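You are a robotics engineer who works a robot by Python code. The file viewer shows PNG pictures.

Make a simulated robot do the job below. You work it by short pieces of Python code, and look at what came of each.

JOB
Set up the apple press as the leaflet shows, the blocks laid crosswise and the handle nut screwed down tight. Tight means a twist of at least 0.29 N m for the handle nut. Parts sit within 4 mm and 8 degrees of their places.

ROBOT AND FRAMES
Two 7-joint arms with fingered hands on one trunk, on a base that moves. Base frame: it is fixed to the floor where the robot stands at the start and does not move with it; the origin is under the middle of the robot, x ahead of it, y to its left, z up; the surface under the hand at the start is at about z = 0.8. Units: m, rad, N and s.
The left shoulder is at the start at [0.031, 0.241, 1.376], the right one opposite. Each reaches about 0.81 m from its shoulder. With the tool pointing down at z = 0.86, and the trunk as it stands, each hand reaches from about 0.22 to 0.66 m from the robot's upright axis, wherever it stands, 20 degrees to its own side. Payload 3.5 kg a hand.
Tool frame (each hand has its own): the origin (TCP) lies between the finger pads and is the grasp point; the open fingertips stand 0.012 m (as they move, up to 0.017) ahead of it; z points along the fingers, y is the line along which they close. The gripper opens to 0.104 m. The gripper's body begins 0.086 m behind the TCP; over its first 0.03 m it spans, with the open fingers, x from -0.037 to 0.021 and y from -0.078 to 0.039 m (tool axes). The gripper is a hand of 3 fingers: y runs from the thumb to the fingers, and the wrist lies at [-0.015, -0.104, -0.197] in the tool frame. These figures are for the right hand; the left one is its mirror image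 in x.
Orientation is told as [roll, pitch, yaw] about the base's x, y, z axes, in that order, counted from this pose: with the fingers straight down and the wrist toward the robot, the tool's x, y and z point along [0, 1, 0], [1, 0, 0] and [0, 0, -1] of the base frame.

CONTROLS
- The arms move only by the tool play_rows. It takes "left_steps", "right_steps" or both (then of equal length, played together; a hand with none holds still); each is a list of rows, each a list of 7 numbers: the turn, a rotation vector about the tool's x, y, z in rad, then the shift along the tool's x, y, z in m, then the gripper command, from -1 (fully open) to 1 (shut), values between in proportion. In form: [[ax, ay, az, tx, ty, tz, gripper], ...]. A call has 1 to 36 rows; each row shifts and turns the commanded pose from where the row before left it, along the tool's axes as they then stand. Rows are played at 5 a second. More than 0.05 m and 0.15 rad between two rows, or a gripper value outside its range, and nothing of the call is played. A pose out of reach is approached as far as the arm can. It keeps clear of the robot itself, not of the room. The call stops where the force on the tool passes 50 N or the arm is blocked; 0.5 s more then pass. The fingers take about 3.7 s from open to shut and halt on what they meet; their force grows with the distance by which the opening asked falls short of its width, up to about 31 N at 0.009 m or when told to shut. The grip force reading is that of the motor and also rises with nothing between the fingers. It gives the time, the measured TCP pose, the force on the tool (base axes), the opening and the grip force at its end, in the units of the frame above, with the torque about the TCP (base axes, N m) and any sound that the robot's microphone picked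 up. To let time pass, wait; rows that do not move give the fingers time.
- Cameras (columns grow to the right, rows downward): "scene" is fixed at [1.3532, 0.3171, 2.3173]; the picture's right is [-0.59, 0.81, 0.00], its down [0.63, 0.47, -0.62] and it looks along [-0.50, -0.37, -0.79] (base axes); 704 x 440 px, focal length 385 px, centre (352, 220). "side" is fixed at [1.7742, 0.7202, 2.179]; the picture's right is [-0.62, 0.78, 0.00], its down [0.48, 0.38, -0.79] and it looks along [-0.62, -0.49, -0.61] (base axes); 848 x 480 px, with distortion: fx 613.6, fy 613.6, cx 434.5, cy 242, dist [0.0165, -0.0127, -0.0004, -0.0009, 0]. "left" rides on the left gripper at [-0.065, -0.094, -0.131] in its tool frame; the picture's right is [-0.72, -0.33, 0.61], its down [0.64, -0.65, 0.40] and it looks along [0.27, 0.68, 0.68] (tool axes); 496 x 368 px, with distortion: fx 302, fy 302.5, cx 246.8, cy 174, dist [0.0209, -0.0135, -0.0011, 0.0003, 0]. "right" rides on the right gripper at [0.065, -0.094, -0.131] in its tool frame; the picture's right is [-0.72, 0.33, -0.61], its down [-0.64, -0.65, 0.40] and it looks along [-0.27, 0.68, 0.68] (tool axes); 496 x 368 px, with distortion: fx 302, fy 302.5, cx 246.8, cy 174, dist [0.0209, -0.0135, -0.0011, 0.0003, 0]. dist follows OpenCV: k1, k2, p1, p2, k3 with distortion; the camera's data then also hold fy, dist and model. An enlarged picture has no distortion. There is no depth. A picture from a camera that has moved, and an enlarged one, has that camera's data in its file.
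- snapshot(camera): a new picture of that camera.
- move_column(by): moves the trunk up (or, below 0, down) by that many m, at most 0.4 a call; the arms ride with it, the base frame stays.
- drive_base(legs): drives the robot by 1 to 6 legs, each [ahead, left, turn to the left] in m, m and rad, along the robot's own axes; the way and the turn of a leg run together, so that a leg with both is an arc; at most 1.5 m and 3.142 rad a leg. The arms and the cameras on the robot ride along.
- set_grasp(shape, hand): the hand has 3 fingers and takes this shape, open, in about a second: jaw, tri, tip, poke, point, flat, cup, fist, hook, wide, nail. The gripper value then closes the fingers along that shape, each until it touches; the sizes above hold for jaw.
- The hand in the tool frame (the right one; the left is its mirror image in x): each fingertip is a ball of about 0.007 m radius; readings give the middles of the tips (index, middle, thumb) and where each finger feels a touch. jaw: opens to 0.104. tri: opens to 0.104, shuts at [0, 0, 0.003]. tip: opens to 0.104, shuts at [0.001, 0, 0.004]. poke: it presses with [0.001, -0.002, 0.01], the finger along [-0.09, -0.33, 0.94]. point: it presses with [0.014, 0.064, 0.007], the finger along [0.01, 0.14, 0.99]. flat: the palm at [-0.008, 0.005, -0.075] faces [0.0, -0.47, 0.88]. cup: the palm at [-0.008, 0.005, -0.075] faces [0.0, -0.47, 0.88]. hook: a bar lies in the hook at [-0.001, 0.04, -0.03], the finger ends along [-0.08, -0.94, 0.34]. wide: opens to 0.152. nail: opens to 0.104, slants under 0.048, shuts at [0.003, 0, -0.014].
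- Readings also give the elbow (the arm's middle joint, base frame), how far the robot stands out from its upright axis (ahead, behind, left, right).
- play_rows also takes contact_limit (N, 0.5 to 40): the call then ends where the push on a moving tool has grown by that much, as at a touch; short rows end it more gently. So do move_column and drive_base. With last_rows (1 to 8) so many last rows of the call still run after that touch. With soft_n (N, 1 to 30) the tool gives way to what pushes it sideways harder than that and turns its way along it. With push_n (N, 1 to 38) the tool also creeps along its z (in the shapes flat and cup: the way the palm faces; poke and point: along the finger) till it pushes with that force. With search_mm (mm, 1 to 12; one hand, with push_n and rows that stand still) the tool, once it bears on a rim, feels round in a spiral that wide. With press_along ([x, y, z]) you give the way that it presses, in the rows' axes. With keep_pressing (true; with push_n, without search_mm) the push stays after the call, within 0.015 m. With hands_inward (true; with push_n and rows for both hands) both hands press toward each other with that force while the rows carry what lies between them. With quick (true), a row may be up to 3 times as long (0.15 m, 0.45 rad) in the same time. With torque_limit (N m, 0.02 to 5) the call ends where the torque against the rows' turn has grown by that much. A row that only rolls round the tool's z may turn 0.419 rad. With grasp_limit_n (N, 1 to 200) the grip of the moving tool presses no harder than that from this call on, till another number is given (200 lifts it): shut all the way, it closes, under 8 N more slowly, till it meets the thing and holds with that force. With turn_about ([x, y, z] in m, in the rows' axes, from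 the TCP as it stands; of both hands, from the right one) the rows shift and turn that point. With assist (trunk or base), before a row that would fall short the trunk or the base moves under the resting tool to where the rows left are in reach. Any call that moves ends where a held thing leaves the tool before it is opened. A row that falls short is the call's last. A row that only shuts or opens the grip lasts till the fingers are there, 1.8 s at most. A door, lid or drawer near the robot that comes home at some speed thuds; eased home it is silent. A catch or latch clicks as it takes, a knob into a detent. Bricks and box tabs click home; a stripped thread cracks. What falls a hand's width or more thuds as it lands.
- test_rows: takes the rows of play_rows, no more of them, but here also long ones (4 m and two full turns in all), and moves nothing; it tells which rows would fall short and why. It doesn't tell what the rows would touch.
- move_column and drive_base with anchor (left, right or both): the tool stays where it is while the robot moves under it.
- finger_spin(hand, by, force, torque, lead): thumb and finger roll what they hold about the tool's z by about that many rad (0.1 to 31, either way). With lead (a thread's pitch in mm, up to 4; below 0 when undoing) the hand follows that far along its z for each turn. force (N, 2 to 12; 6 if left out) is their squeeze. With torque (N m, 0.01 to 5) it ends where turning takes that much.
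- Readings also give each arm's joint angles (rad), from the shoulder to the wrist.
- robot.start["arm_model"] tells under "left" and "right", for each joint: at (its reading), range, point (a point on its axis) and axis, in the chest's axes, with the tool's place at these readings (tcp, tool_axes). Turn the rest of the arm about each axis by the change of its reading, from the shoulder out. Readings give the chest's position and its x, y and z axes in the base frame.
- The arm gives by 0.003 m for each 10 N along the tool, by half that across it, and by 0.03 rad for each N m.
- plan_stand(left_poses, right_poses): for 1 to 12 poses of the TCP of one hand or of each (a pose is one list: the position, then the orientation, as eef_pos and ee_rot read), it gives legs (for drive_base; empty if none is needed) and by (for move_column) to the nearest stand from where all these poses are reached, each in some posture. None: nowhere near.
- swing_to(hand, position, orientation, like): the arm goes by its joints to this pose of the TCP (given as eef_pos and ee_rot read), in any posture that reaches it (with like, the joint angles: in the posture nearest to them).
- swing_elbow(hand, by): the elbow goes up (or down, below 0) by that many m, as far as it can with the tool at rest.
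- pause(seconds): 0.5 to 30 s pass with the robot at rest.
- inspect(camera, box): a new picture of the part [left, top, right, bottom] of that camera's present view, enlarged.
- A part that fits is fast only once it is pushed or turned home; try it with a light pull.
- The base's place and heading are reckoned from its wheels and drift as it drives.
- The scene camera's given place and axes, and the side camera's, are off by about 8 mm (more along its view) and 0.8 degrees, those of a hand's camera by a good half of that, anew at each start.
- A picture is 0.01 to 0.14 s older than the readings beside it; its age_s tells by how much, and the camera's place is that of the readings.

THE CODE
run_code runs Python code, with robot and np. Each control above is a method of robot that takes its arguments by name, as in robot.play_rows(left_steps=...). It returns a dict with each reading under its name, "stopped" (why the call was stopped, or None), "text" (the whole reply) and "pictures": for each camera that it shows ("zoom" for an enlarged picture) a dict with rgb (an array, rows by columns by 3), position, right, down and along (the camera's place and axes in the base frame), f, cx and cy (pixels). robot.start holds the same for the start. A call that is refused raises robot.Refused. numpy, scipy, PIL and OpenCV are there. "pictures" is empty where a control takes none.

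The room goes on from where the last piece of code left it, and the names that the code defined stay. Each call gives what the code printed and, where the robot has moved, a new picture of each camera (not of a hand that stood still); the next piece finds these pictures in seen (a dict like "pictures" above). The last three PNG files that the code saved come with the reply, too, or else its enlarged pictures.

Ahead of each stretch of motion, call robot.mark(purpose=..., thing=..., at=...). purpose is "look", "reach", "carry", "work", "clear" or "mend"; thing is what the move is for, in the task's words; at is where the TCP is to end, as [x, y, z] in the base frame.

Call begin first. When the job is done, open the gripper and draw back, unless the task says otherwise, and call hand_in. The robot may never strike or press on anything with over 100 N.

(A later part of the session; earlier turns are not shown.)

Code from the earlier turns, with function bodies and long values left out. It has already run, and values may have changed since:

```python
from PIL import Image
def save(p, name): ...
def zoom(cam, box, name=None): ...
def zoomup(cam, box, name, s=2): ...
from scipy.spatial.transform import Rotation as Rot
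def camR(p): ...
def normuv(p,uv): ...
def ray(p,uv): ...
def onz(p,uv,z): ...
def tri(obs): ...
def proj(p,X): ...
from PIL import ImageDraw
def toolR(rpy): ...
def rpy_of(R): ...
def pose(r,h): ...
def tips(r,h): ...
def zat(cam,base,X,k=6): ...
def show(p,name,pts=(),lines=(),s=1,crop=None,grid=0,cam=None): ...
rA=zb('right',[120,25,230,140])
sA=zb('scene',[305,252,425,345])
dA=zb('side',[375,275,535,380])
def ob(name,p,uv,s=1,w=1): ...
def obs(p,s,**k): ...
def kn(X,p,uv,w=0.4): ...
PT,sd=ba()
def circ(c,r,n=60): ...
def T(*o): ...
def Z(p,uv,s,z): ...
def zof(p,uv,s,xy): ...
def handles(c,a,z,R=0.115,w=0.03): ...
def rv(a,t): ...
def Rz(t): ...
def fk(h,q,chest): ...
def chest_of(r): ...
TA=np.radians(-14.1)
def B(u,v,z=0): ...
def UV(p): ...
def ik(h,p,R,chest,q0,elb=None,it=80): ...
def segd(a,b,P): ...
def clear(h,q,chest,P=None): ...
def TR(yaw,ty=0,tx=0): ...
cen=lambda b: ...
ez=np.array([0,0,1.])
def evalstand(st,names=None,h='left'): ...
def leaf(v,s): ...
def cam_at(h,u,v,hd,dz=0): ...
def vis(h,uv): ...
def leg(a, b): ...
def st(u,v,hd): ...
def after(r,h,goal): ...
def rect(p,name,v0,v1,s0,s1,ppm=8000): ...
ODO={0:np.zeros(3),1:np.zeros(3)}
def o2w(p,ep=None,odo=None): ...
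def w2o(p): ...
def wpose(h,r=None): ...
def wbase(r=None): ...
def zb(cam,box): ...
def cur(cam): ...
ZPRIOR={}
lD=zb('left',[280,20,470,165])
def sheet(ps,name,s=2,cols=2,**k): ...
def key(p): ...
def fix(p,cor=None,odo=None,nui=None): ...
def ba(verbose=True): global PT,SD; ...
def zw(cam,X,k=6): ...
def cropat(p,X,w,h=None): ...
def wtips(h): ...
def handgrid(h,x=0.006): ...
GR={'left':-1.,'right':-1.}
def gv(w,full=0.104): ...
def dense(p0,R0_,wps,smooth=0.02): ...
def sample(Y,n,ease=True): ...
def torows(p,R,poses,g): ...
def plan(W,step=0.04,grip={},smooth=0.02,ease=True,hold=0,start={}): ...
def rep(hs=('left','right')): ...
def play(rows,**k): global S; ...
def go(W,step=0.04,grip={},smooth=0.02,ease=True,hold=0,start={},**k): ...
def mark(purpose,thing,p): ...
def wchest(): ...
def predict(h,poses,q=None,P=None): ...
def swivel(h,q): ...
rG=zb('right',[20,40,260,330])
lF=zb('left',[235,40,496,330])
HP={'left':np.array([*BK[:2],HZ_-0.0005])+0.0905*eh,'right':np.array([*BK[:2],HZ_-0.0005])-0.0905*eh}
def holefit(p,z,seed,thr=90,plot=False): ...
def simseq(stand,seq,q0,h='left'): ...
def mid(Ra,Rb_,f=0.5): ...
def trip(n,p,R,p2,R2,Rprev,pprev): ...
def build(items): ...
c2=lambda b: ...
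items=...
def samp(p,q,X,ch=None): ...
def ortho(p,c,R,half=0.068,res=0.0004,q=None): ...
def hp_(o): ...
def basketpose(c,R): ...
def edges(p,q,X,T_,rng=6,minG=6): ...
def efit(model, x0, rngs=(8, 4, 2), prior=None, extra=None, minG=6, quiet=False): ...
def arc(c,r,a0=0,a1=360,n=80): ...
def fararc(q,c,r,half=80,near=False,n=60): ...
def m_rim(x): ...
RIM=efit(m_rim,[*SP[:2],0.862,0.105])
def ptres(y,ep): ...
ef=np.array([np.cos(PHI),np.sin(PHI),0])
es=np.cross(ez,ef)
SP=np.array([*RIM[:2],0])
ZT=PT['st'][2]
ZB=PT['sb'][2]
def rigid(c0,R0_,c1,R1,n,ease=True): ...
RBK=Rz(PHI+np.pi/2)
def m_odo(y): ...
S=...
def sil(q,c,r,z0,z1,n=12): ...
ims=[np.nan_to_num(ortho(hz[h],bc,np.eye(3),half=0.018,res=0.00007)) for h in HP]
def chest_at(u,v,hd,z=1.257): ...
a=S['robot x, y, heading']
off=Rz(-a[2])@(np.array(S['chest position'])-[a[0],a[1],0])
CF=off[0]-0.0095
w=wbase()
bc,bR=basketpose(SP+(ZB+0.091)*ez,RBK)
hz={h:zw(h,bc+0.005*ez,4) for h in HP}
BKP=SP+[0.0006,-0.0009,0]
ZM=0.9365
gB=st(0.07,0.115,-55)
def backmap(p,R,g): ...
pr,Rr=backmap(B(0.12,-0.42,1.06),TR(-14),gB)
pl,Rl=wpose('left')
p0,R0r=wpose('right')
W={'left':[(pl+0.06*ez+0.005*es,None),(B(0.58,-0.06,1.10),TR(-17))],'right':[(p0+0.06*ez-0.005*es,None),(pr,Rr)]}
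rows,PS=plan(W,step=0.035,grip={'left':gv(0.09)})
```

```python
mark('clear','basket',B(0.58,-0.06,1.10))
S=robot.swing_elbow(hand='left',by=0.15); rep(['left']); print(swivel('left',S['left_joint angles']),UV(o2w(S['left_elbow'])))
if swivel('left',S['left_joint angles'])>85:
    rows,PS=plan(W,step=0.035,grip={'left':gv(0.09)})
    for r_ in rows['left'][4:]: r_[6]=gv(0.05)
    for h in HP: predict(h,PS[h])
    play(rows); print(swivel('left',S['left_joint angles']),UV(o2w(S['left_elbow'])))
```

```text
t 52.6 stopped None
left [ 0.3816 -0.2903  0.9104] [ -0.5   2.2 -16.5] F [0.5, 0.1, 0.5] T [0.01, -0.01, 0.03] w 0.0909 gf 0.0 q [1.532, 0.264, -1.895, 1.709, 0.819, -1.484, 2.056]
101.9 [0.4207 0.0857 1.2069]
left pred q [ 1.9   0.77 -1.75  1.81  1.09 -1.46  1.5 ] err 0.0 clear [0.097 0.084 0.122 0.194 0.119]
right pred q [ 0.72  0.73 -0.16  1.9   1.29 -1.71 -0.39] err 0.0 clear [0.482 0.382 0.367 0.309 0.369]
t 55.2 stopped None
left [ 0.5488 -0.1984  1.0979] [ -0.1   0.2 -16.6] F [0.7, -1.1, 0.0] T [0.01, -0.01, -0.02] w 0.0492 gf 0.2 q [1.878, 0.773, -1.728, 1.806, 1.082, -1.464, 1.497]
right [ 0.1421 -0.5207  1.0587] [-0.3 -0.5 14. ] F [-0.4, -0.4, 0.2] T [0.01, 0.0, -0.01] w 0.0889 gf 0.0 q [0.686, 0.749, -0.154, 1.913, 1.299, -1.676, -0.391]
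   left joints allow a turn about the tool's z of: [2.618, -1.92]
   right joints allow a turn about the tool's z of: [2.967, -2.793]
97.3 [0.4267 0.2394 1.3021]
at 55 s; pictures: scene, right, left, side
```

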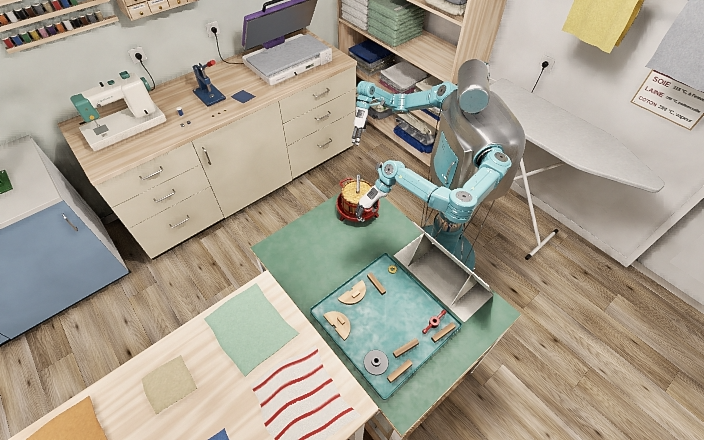

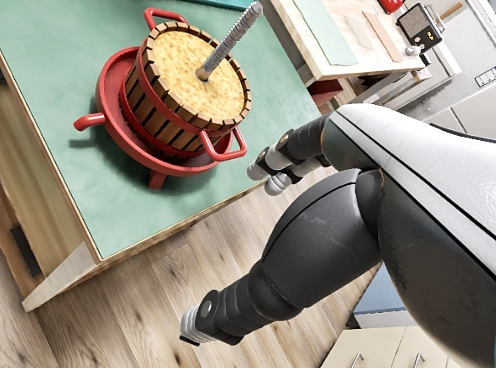

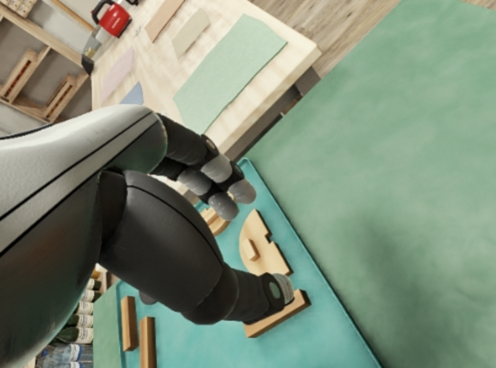

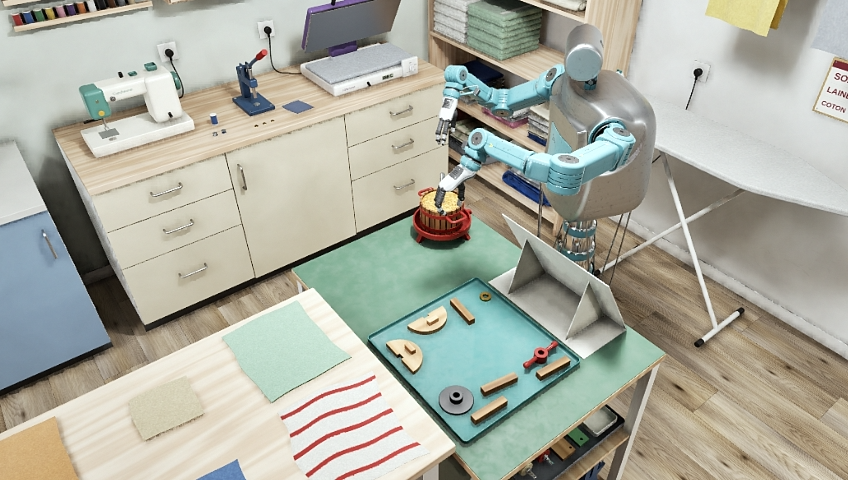

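```python
rJ=zb('right',[150,0,290,104]); rJ2=zb('right',[60,60,200,200]); lK=zb('left',[200,195,370,345])
mark('reach','half plate',B(0.6,-0.21,1.1))
S=robot.drive_base(legs=[leg(wbase(),gB)])
ODO[4]=ODO[3].copy(); EP=4
print(gB,wbase()); rep()
sheet([rJ,lK],'z1.png',s=1.8)
```

```text
[ 0.0959  0.0945 -1.206 ] [ 0.1001  0.0973 -1.227 ]
t 57.3 stopped None
left [ 0.5127 -0.3478  1.0986] [ -0.1   0.3 -45.5] F [0.3, 0.1, 0.4] T [-0.03, 0.01, 0.02] w 0.0492 gf 0.0 q [1.878, 0.773, -1.728, 1.806, 1.082, -1.464, 1.496]
right [ 0.002  -0.4327  1.0574] [ -0.5  -0.5 -15.1] F [-0.1, 0.0, -0.7] T [0.01, -0.02, -0.01] w 0.0889 gf 0.1 q [0.688, 0.747, -0.154, 1.913, 1.297, -1.676, -0.389]
at 57 s; pictures: scene, right, left, side, z1.png
```

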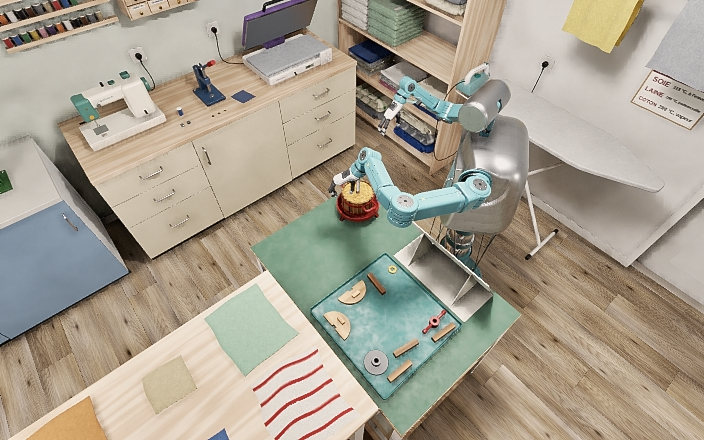

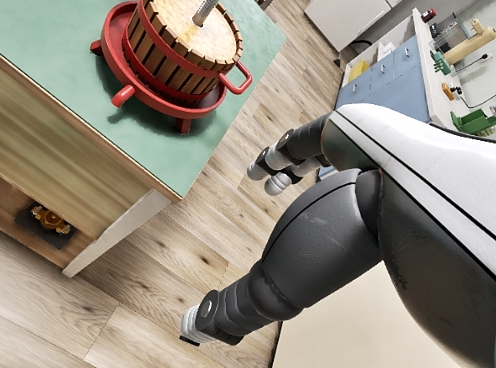

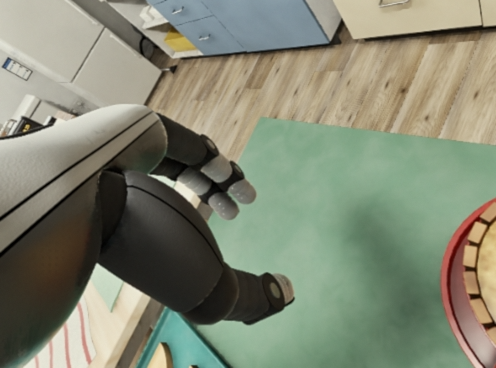

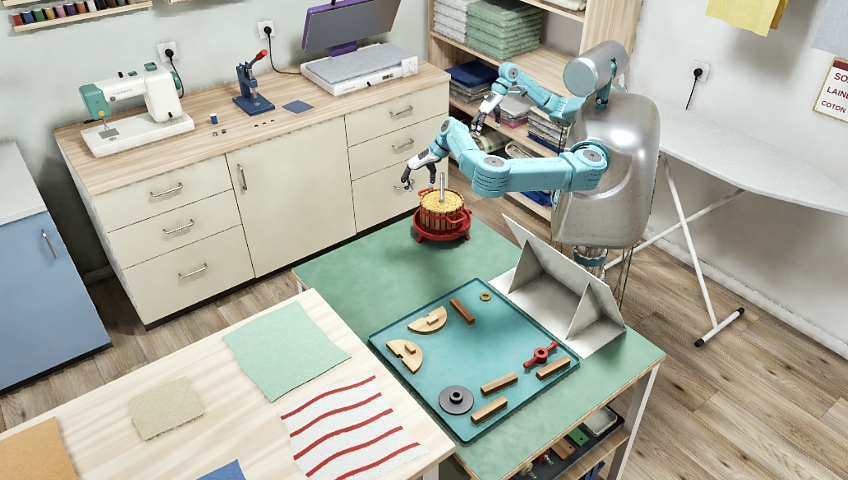

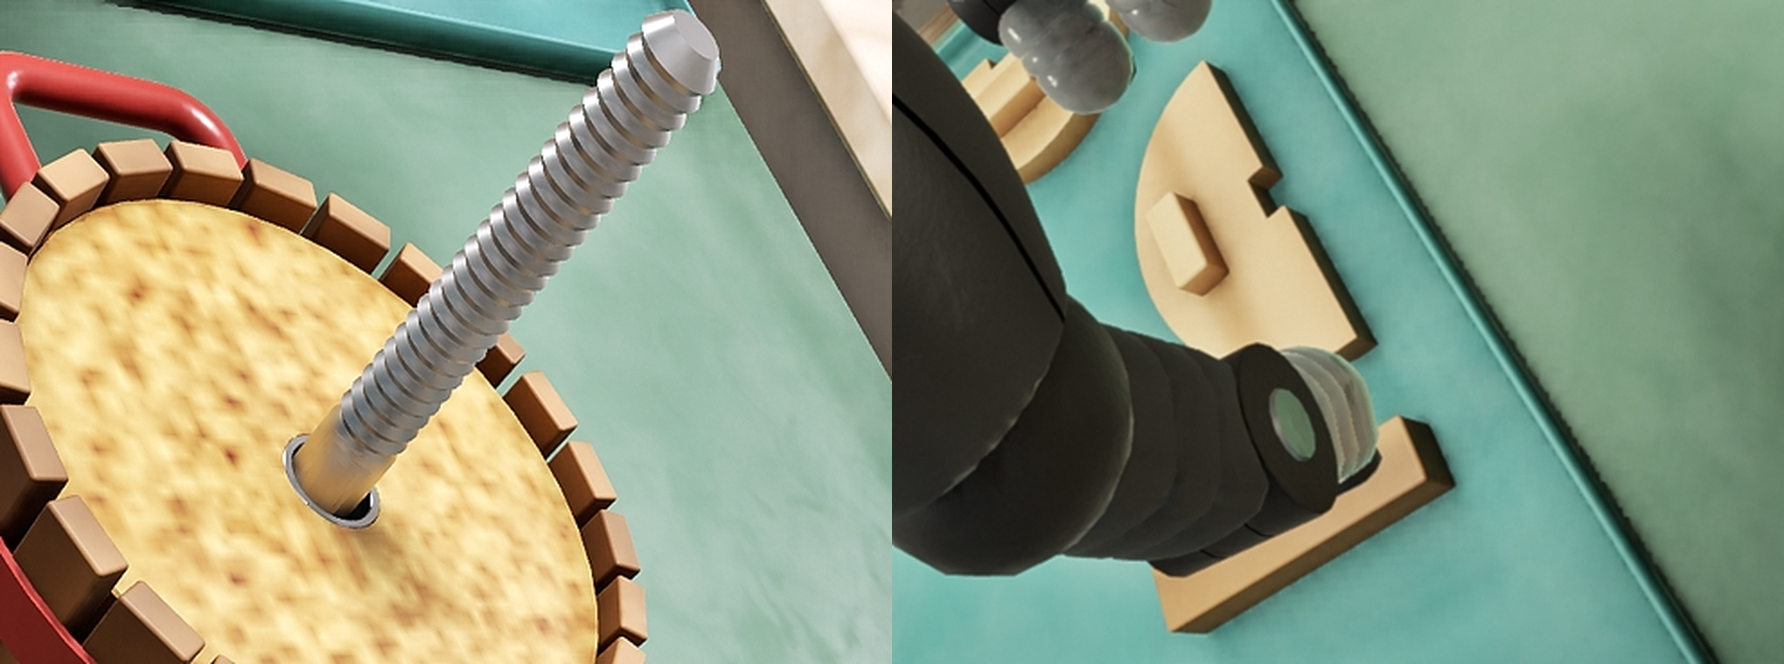

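```python
def seg(a,b,n):
    a,b=np.array(a,float),np.array(b,float); t=(np.arange(n)+1)/(n+1); return a+t[:,None]*(b-a),np.tile((b-a)/np.linalg.norm(b-a),(n,1))
def cat(L): return np.vstack([l[0] for l in L]),np.vstack([l[1] for l in L])
def rectE(cx,cy,z,a,b,na,nb):
    c=[(cx-a,cy-b,z),(cx+a,cy-b,z),(cx+a,cy+b,z),(cx-a,cy+b,z)]; return [seg(c[i],c[(i+1)%4],(na,nb)[i%2]) for i in range(4)]
def halfE(R=0.0685,g=0.0,cy=0.0385,ca=0.018,cb=0.0075,chh=0.016,nw=0.01,nd=0.01):
    return cat([arc([0,0,0],R,4,176,44),seg((-R,g,0),(-nw,g,0),12),seg((nw,g,0),(R,g,0),12),seg((-nw,g,0),(-nw,nd,0),2),seg((nw,g,0),(nw,nd,0),2),seg((-nw,nd,0),(nw,nd,0),4)]+rectE(0,cy,chh,ca,cb,7,3))
def place(E,c,R): return E[0]@R.T+c,E[1]@R.T
def m_h(x):
    E=halfE(*x[7:]); o=[]
    for c,a,ps in((x[0:2],x[2],(rA,rG,lF,lD,sA,dA)),(x[3:5],x[5],(rA,lD,sA,dA))):
        o+=[(p,fix(p),*place(E,np.array([*c,x[6]]),Rz(a))) for p in ps]
    return o
xh=efit(m_h,[*((PT['h1a']+PT['h1b'])/2)[:2],np.radians(-13.6),*((PT['h2a']+PT['h2b'])/2)[:2],np.radians(76.5),PT['h1a'][2],0.0685,0,0.0385,0.018,0.0075,0.016,0.01,0.01],rngs=(3,2,2))
HD=xh[7:]; HE=halfE(*HD); ZH=xh[6]
H1=(np.array([*xh[0:2],ZH]),Rz(xh[2])); H2=(np.array([*xh[3:5],ZH]),Rz(xh[5]))
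def cleat_grasp(H,yaw,tilt,hgt=0.0105):
    R=TR(yaw,tilt); c=H[0]+H[1]@np.array([0,HD[2],hgt]); return c-R@np.array([0.0015,0,0.0035]),R
pg,Rg=cleat_grasp(H1,np.degrees(xh[2]),-5)
rows,PS=plan({'left':[(pg+[-0.03,-0.03,0.14],Rg),(pg+0.05*ez,Rg)]},step=0.04,grip={'left':gv(0.05)})
predict('left',PS['left']); mark('reach','half plate',pg); play(rows)
```

```text
efit n 953 med 0.24 [ 0.7449 -0.143  -0.2371  0.9226 -0.0947  1.3307  0.8188  0.0684  0.0009  0.04    0.0176  0.0076  0.016   0.0097  0.0095]
left pred q [ 1.53  1.49 -2.05  1.83  0.59 -0.94  1.88] err 0.0 clear [0.126 0.142 0.157 0.159 0.196]
t 60.3 stopped None
left [ 0.7534 -0.1065  0.8828] [ -5.1   0.2 -14. ] F [0.2, -0.6, -0.2] T [0.0, -0.04, -0.02] w 0.0494 gf 0.1 q [1.428, 1.487, -1.944, 1.812, 0.592, -0.93, 1.868]
   left joints allow a turn about the tool's z of: [0.698, -2.443]
at 60 s; pictures: scene, left, side
```

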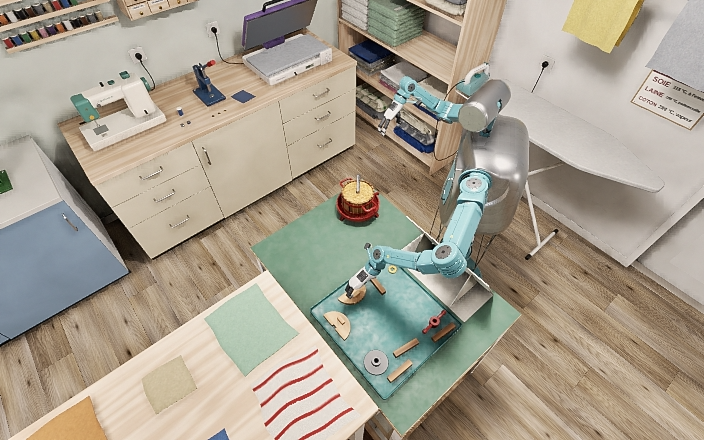

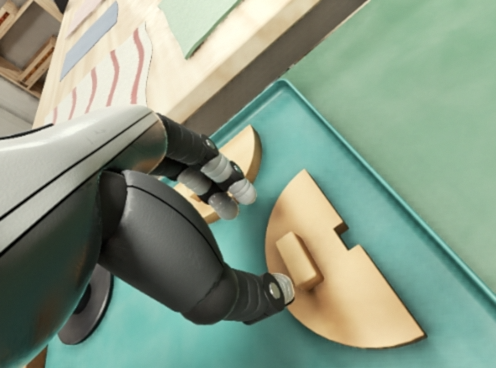

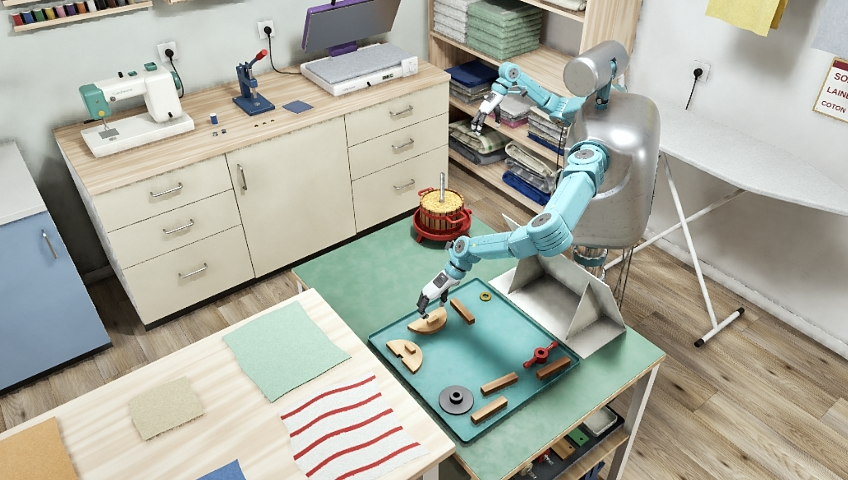

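```python
lL=zb('left',[215,115,455,360]); rK=zb('right',[85,0,265,135])
def dots(p,name,X,s=2,crop=None,col=(0,60,255),im=None,q=None):
    q=q or fix(p); im=im or show(p,name,s=s,crop=crop); d=ImageDraw.Draw(im)
    for u,v in (proj(q,X)-(crop[:2] if crop else 0))*s: d.ellipse([u-1.5,v-1.5,u+1.5,v+1.5],fill=col)
    im.save(name); return im
dots(lL,'z1.png',np.vstack([place(HE,*H1)[0],place(HE,*H2)[0]]))
dots(rK,'z2.png',np.vstack([arc(RIM[:3],RIM[3])[0],arc(BKP+ZM*ez,0.0115,n=20)[0]]))
print(S['left_fingertips'])
```

```text
[[-0.0059, 0.0328, 0.0049], [0.0113, 0.0315, 0.004], [-0.0012, -0.0335, 0.0028]]
at 60 s; pictures: z1.png, z2.png
```

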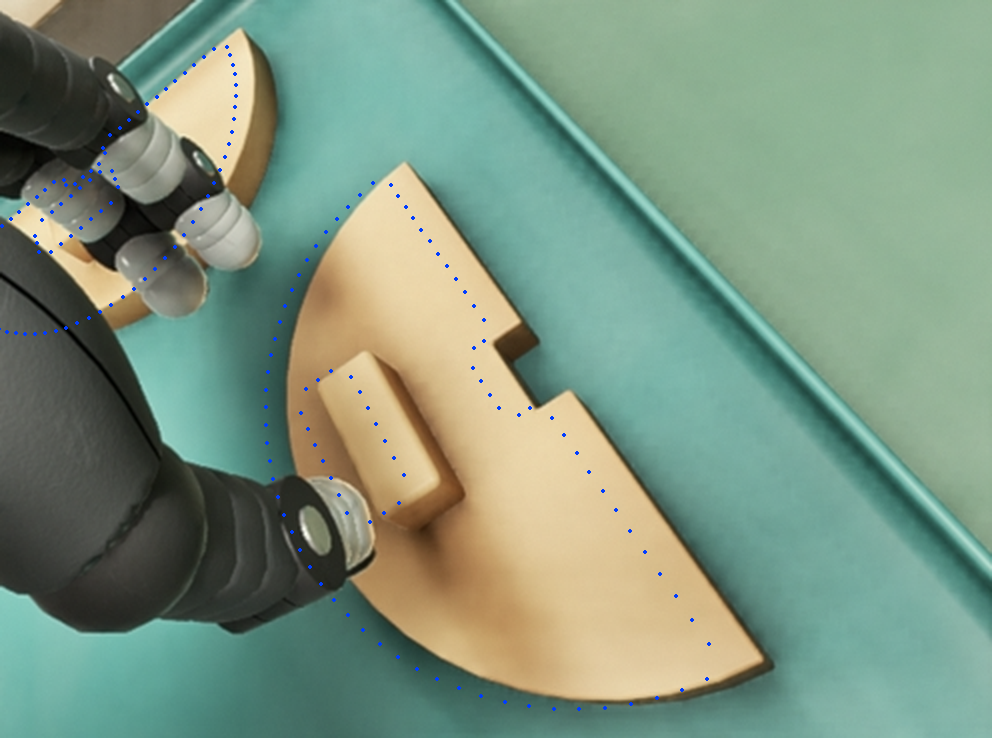

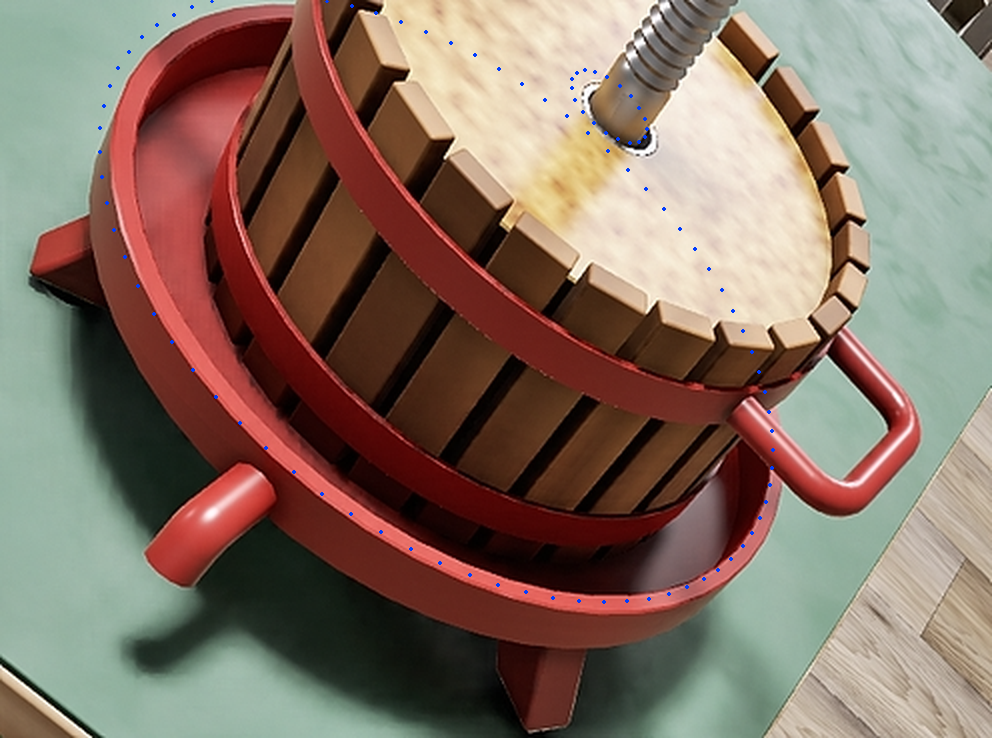

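```python
obs(lL,2,h1b=(406,161),h1a=(765,660),h1m=(522,322),h1n=(570,389),h2a=(242,28))
obs(lK,1.8,h1b=(1204-892,60),h1m=(1262-892,165),h1n=(1285-892,205),h1a=(1358-892,338),b1b=(1399-892,416),b1a=(1428-892,478))
obs(rJ,1.8,st=(696,37),bk2=(332,481)); obs(rK,2,bk2=(620,118))
PT['bk2']=BKP+ZM*ez; ZPRIOR['bk2']=(0.9362,0.001)
sQ=zw('scene',SP+0.97*ez); dQ=zw('side',SP+0.97*ez)
ba(); print(PT['st'],PT['bk2'],PT['h1a'],PT['h1b']); w=wbase(); print(UV([*w[:2],0]),np.degrees(w[2]-TA))
def fitpart(ps,E,c,R,dof='xyzw',rngs=(8,4,2),quiet=False):
    idx=['xyzrpw'.index(k) for k in dof]; Q=[fix(p) for p in ps]
    def pz(x):
        y=np.zeros(6); y[idx]=x; return c+y[:3],Rot.from_rotvec(y[3:]*10).as_matrix()@R
    x=efit(lambda x:[(p,q,*place(E,*pz(x))) for p,q in zip(ps,Q)],np.zeros(len(idx)),rngs,quiet=True)
    c2,R2=pz(x); ee=[edges(p,q,*place(E,c2,R2),3) for p,q in zip(ps,Q)]
    d=np.concatenate([np.abs(((proj(q,place(E,c2,R2)[0])-e[0])*e[1]).sum(1))[e[2]] for q,e in zip(Q,ee)])
    if not quiet: print(dof,'c',c2,'rpy',Rot.from_matrix(R2).as_euler('xyz',degrees=True).round(2),'inl',(d<1).sum(),'/',len(E[0])*len(ps),'med',np.median(d).round(2))
    return c2,R2
Hf=fitpart([lL],HE,*H1,'xyzw'); Hg=fitpart([lL],HE,*H1,'xyw'); _=fitpart([lL],HE,*Hf,'xyzrpw')
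dots(lL,'z1.png',place(HE,*Hf)[0],s=1.5)
```

```text
rms 0.65 bad []
scene [-0.0093 -0.0001  0.0039 -0.0002  0.0128 -0.0033] [0.002  0.0017 0.0013 0.0028 0.0033 0.0019]
side [-0.0105 -0.002   0.0013 -0.003   0.0068 -0.0077] [0.0013 0.0015 0.0011 0.0028 0.0024 0.0023]
left [ 0.0036 -0.0062  0.0034  0.0003 -0.0026 -0.0028] [0.0014 0.0012 0.0014 0.0013 0.0011 0.0008]
right [-0.0036 -0.0093 -0.0042  0.0026 -0.0022 -0.0058] [0.0017 0.0015 0.0015 0.0011 0.0014 0.0008]
odo 4 [ 0.0178 -0.0133  0.0307] [0.0012 0.002  0.0025]
[ 0.3583 -0.3767  1.0559] [ 0.3598 -0.3771  0.9364] [ 0.679  -0.1251  0.8195] [ 0.8119 -0.1572  0.8195]
[0.0737 0.1224 0.    ] -55.87544664789981
xyzw c [ 0.7453 -0.142   0.8195] rpy [  0.     0.   -13.61] inl 90 / 96 med 0.0
xyw c [ 0.7455 -0.1419  0.8188] rpy [  0.     0.   -13.61] inl 89 / 96 med 0.25
xyzrpw c [ 0.7453 -0.142   0.8195] rpy [ -0.03  -0.09 -13.61] inl 90 / 96 med 0.25
at 60 s; pictures: z1.png
```

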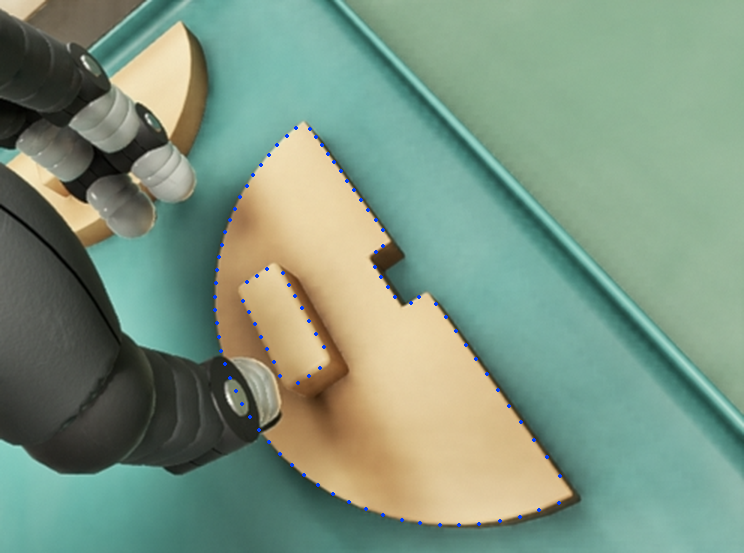

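```python
H1=Hf; ZH=H1[0][2]
R=TR(-13.6,-5); pg=H1[0]+H1[1]@np.array([0,HD[2],0.0105])-R@np.array([0.0023,0,0.0037])
go({'left':[(pg+0.02*ez,R),(pg,R)]},step=0.014,smooth=0.006)
print(wtips('left')-H1[0])
def shut(n=10,h='left',k=2):
    play({h:[[0,0,0,0,0,0,1]]*k},grasp_limit_n=n); print(S[h+'_fingertips'])
shut(10)
p=zb('left',[200,90,470,330]); Hf=fitpart([p],HE,*H1,'xyzrpw',rngs=(14,8,4,2)); dots(p,'z1.png',place(HE,*Hf)[0],s=2)
```

```text
t 61.8 stopped None
left [ 0.7556 -0.1044  0.8337] [ -4.6  -0.1 -13.1] F [0.5, -0.6, -0.3] T [-0.02, 0.01, 0.01] w 0.0494 gf 0.1 q [1.422, 1.363, -2.098, 1.698, 0.499, -0.857, 2.053]
   left joints allow a turn about the tool's z of: [2.269, -2.094]
[[ 0.0408  0.0241  0.0098]
 [ 0.0435  0.0411  0.0093]
 [-0.0226  0.0438  0.0114]]
t 64.6 stopped None
left [ 0.7555 -0.1042  0.8339] [ -4.6  -0.1 -13.1] F [0.3, -0.1, -0.1] T [0.0, 0.0, -0.02] w 0.0002 gf 3.1 q [1.422, 1.363, -2.096, 1.698, 0.499, -0.857, 2.051]
   left_mean force: [-0.12, 0.11, -0.08]
   right_mean force: [-0.02, -0.01, -0.03]
   left joints allow a turn about the tool's z of: [2.269, -2.094]
[[-0.0057, 0.0044, 0.0033], [0.0107, 0.0034, 0.0038], [0.0007, -0.0062, 0.0033]]
xyzrpw c [ 0.7401 -0.1428  0.8315] rpy [ 4.31  7.91 -8.  ] inl 22 / 96 med 0.5
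at 65 s; pictures: scene, left, side, z1.png
```

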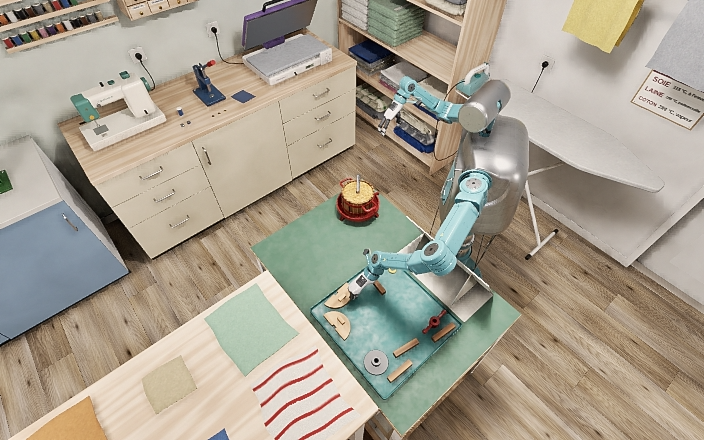

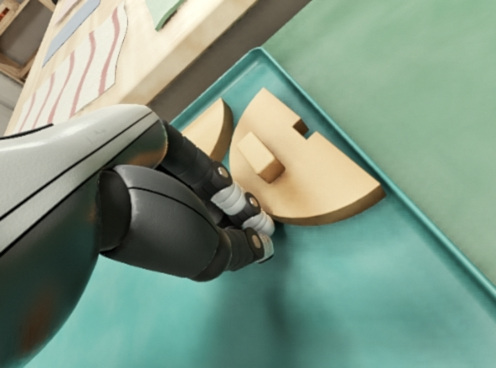

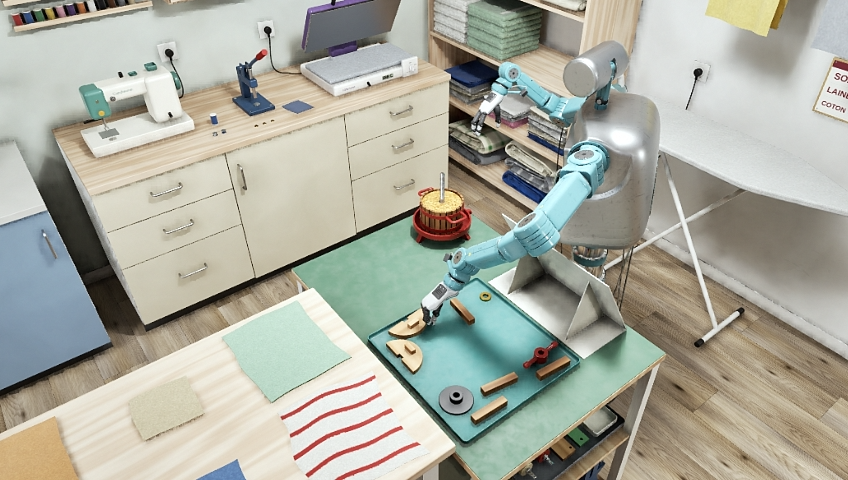

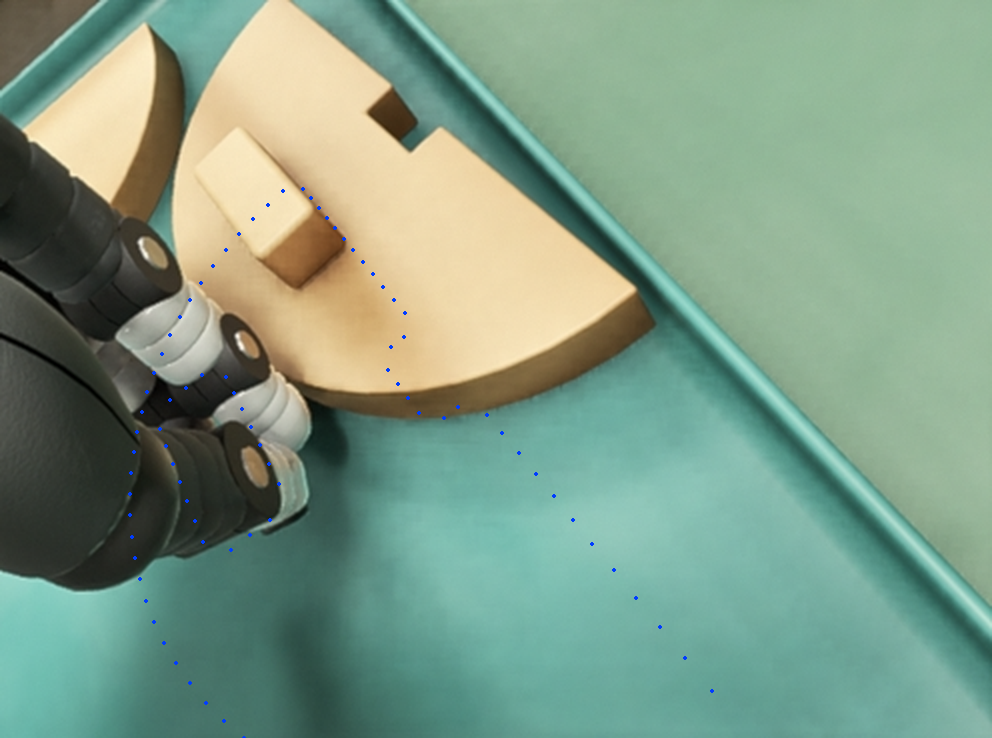

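```python
a=onz(fix(p),np.array([637,288])/2,ZH); b_=onz(fix(p),np.array([391,84])/2,ZH); c_=onz(fix(p),np.array([441,127])/2,ZH)
H1=((b_+c_)/2,Rz(np.arctan2(*(b_-a)[1::-1])))
lM=zb('left',[170,70,400,240]); H1=fitpart([lM],HE,*H1,'xyzw')
pp,RR=wpose('left'); sD=zw('scene',pp+[0.06,0,0]); dD=zw('side',pp+[0.05,0,0.02])
_=fitpart([sD,dD],HE,*H1,'xyw'); H2=fitpart([sD,dD],HE,np.array([*H2[0][:2],ZH]),H2[1],'xyw')
show(sD,'z1.png',pts=wtips('left'),lines=handgrid('left',0.02),cam=fix(sD),s=3.5,crop=cropat(sD,pp+0.04*ez,110,100))
show(dD,'z2.png',pts=wtips('left'),lines=handgrid('left',0.02),cam=fix(dD),s=3,crop=cropat(dD,pp+0.05*ez,140,130))
lN=zb('left',[90,100,300,290]); show(lN,'z3.png',s=2,cam=fix(lN),pts=wtips('left'))
```

```text
xyzw c [ 0.797  -0.1819  0.8198] rpy [ 0.    0.   -6.58] inl 85 / 96 med 0.25
xyw c [ 0.7969 -0.1817  0.8198] rpy [ 0.    0.   -6.62] inl 168 / 192 med 0.25
xyw c [ 0.9228 -0.0945  0.8195] rpy [ 0.    0.   76.33] inl 178 / 192 med 0.25
at 65 s; pictures: z1.png, z2.png, z3.png
```

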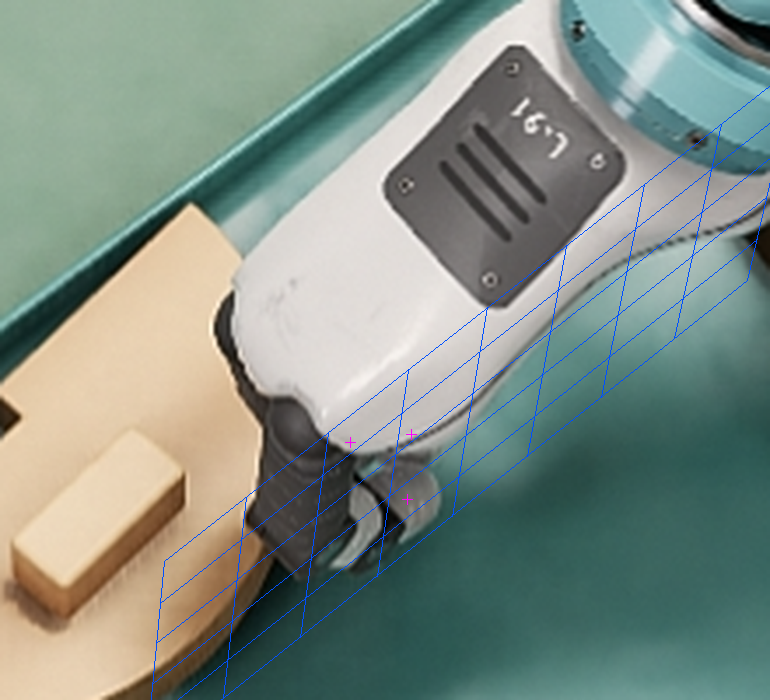

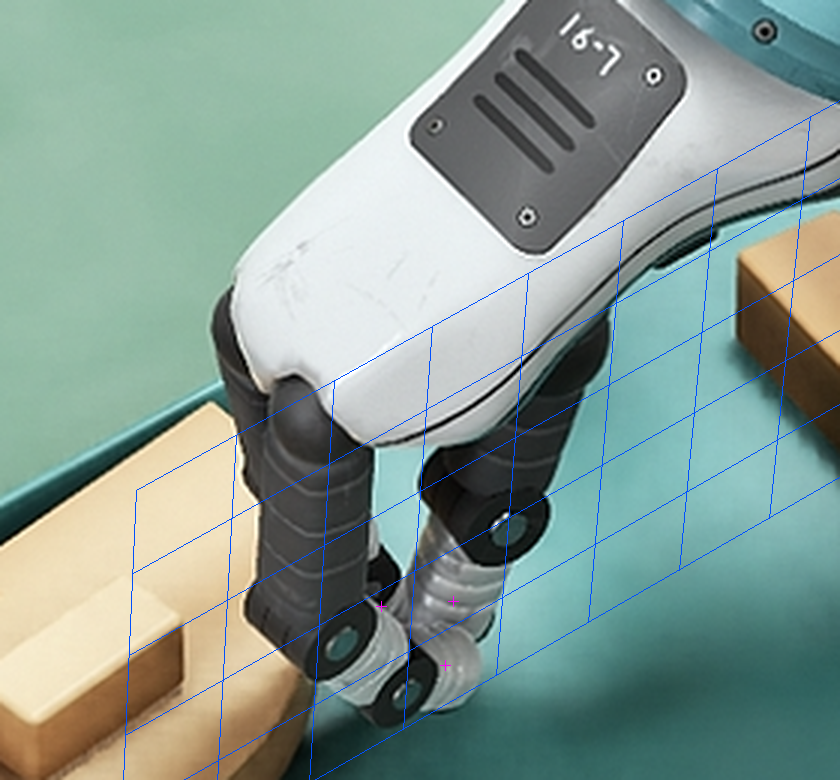

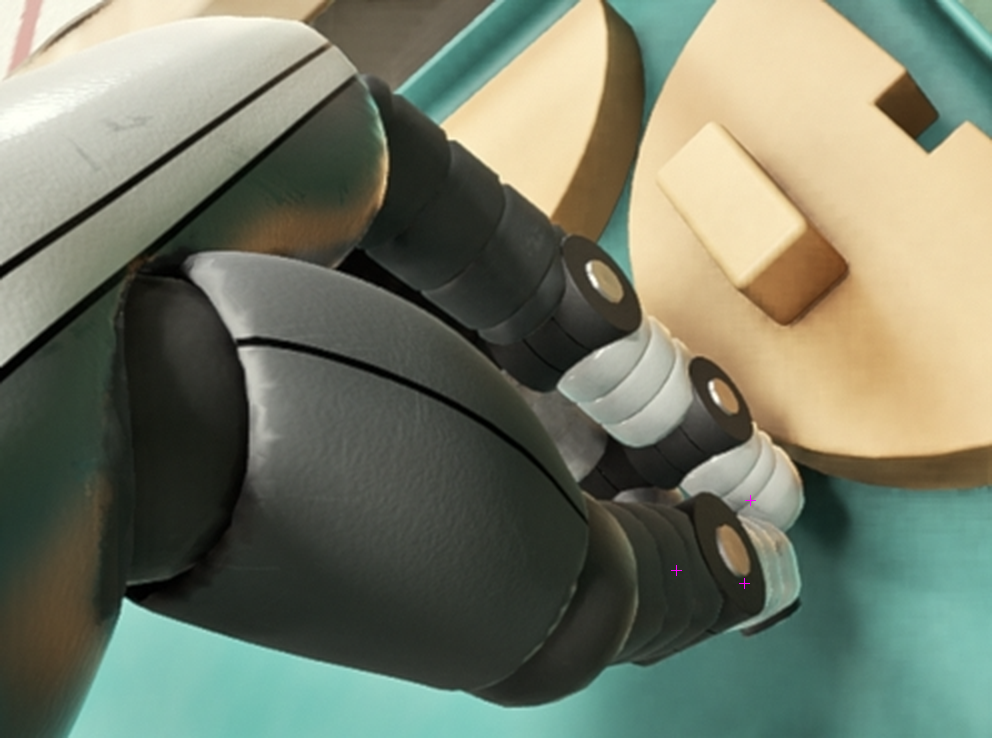

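```python
def onplane(p,uv,x):
    o,d=ray(fix(p),uv); o=RR.T@(o-pp); d=RR.T@d; return o+d*(x-o[0])/d[0]
cr=np.array(cropat(dD,pp+0.05*ez,140,130)[:2])
print('mid PIP',onplane(dD,cr+np.array([342,644])/3,0.024),'DIP',onplane(dD,cr+np.array([405,692])/3,0.020),'MCP',onplane(dD,cr+np.array([315,425])/3,0.016))
print('thumb IP',onplane(dD,cr+np.array([509,528])/3,0.007),onplane(lN,np.array([733,548])/2,-0.012))
print('idx PIP',onplane(lN,np.array([603,281])/2,-0.017),'DIP',onplane(lN,np.array([723,397])/2,-0.014),'MCP',onplane(lN,np.array([350,150])/2,-0.008))
print('thumb MCP',onplane(lN,np.array([540,600])/2,-0.005),'base',onplane(lN,np.array([150,430])/2,-0.008))
def handmodel(w):
    a=w/2+0.007; f=(a-0.005)/0.054
    I=[(-0.008,0.03,-0.068),(-0.008,0.026+0.026*f,-0.028),(-0.007,0.017+0.043*f,-0.006),(-0.006,a,0.004)]
    M=[(0.016,0.031,-0.072),(0.014,0.038+0.026*f,-0.03-0.01*f),(0.012,0.021+0.045*f,-0.008-0.004*f),(0.011,a,0.004)]
    T_=[(-0.008,-0.036,-0.09),(-0.005,-0.03-0.02*f,-0.048),(-0.003,-0.019-0.04*f,-0.018),(0,-a,0.003)]
    C=[(I[0],I[1],.010),(I[1],I[2],.009),(I[2],I[3],.0075),(M[0],M[1],.010),(M[1],M[2],.009),(M[2],M[3],.0075),(T_[0],T_[1],.016),(T_[1],T_[2],.011),(T_[2],T_[3],.009),
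       ((-0.006,0.025,-0.076),(-0.006,-0.055,-0.135),.015),((0.02,0.025,-0.076),(0.024,-0.055,-0.135),.015),((0.015,-0.065,-0.148),(0.015,-0.104,-0.197),.037),((-0.07,-0.104,-0.142),(-0.01,-0.085,-0.16),.02)]
    return C
def spinclear(p,R,w):
    P=np.array([SP+z*ez for z in np.linspace(0.94,ZT-0.004,40)]); return np.array([segd(p+R@np.array(a),p+R@np.array(b),P)-r-0.008 for a,b,r in handmodel(w)])
for nm,c,yaw in(('fingers in',SP-0.04*ef,-17.2),('thumb in',SP+0.04*ef,-17.2)):
    for tx in((0,-8,-14) if nm[0]=='f' else (0,8,14)):
        print(nm,tx,[(ty,(spinclear(c+0.965*ez,TR(yaw,ty,tx),0.021).min()*1000).round(1)) for ty in(-25,-15,0,15,25)])
```

```text
mid PIP [ 0.024   0.0383 -0.0381] DIP [ 0.02    0.0203 -0.0097] MCP [ 0.016   0.0402 -0.0859]
thumb IP [ 0.007  -0.0119 -0.0176] [-0.012  -0.0169 -0.021 ]
idx PIP [-0.017   0.0195 -0.0349] DIP [-0.014   0.0132 -0.0084] MCP [-0.008   0.0337 -0.0671]
thumb MCP [-0.005  -0.0277 -0.0509] base [-0.008  -0.0264 -0.0944]
fingers in 0 [(-25, np.float64(-8.8)), (-15, np.float64(-10.0)), (0, np.float64(-6.8)), (15, np.float64(-15.8)), (25, np.float64(-15.6))]
fingers in -8 [(-25, np.float64(-4.2)), (-15, np.float64(-5.7)), (0, np.float64(-4.0)), (15, np.float64(-14.2)), (25, np.float64(-14.5))]
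fingers in -14 [(-25, np.float64(-1.7)), (-15, np.float64(-2.2)), (0, np.float64(-3.0)), (15, np.float64(-12.2)), (25, np.float64(-10.8))]
thumb in 0 [(-25, np.float64(-7.3)), (-15, np.float64(-14.6)), (0, np.float64(-16.6)), (15, np.float64(-5.9)), (25, np.float64(-3.4))]
thumb in 8 [(-25, np.float64(-3.1)), (-15, np.float64(-8.9)), (0, np.float64(-10.6)), (15, np.float64(-2.2)), (25, np.float64(-0.2))]
thumb in 14 [(-25, np.float64(-0.5)), (-15, np.float64(-3.7)), (0, np.float64(-5.3)), (15, np.float64(0.3)), (25, np.float64(2.3))]
at 65 s; pictures: none, as the robot has not moved
```

```python
R=TR(-6.6,-5); cg=H1[0]+H1[1]@np.array([0,HD[2]-0.001,0.0095])
mark('mend','half plate',cg)
go({'left':[(pp+0.025*ez,None),(cg+0.035*ez,R)]},step=0.02,smooth=0.008,grip={'left':gv(0.03)})
S=robot.set_grasp(shape='tip',hand='left'); GR['left']=-1; print(S['left_fingertips'])
play({'left':[[0,0,0,0,0,0,gv(0.048)]]}); print(S['left_fingertips'])
lM=zb('left',[200,110,496,368]); H1=fitpart([lM],HE,*H1,'xyzw'); pp,RR=wpose('left')
dD=zw('side',pp+0.04*ez); show(dD,'z2.png',pts=wtips('left'),cam=fix(dD),s=2.5,crop=cropat(dD,pp+0.03*ez,140,130))
```

```text
t 66.5 stopped None
left [ 0.802  -0.1436  0.8638] [-5.6  0.1 -6.9] F [-0.1, -0.6, -0.2] T [0.0, 0.0, -0.01] w 0.0293 gf 0.1 q [1.473, 1.274, -2.011, 1.496, 0.728, -0.88, 1.895]
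   left joints allow a turn about the tool's z of: [0.698, -1.396]
[[0.0001, 0.0542, 0.0047], [0.009, -0.0036, -0.0429], [0.0002, -0.0587, 0.0016]]
t 69.2 stopped None
left [ 0.802  -0.1437  0.8637] [-5.6 -0.1 -6.9] F [0.0, 0.0, 0.2] T [0.0, -0.03, 0.03] w 0.0484 gf 0.1 q [1.473, 1.274, -2.011, 1.494, 0.728, -0.88, 1.895]
   left_mean force: [-0.03, -0.02, -0.08]
   right_mean force: [0.01, 0.12, -0.14]
   left joints allow a turn about the tool's z of: [0.698, -1.396]
[[0.0, 0.0309, 0.0038], [0.0094, -0.0039, -0.047], [0.0004, -0.0328, 0.0025]]
xyzw c [ 0.7968 -0.1809  0.8188] rpy [ 0.    0.   -6.52] inl 81 / 96 med 0.25
at 69 s; pictures: scene, left, side, z2.png
```

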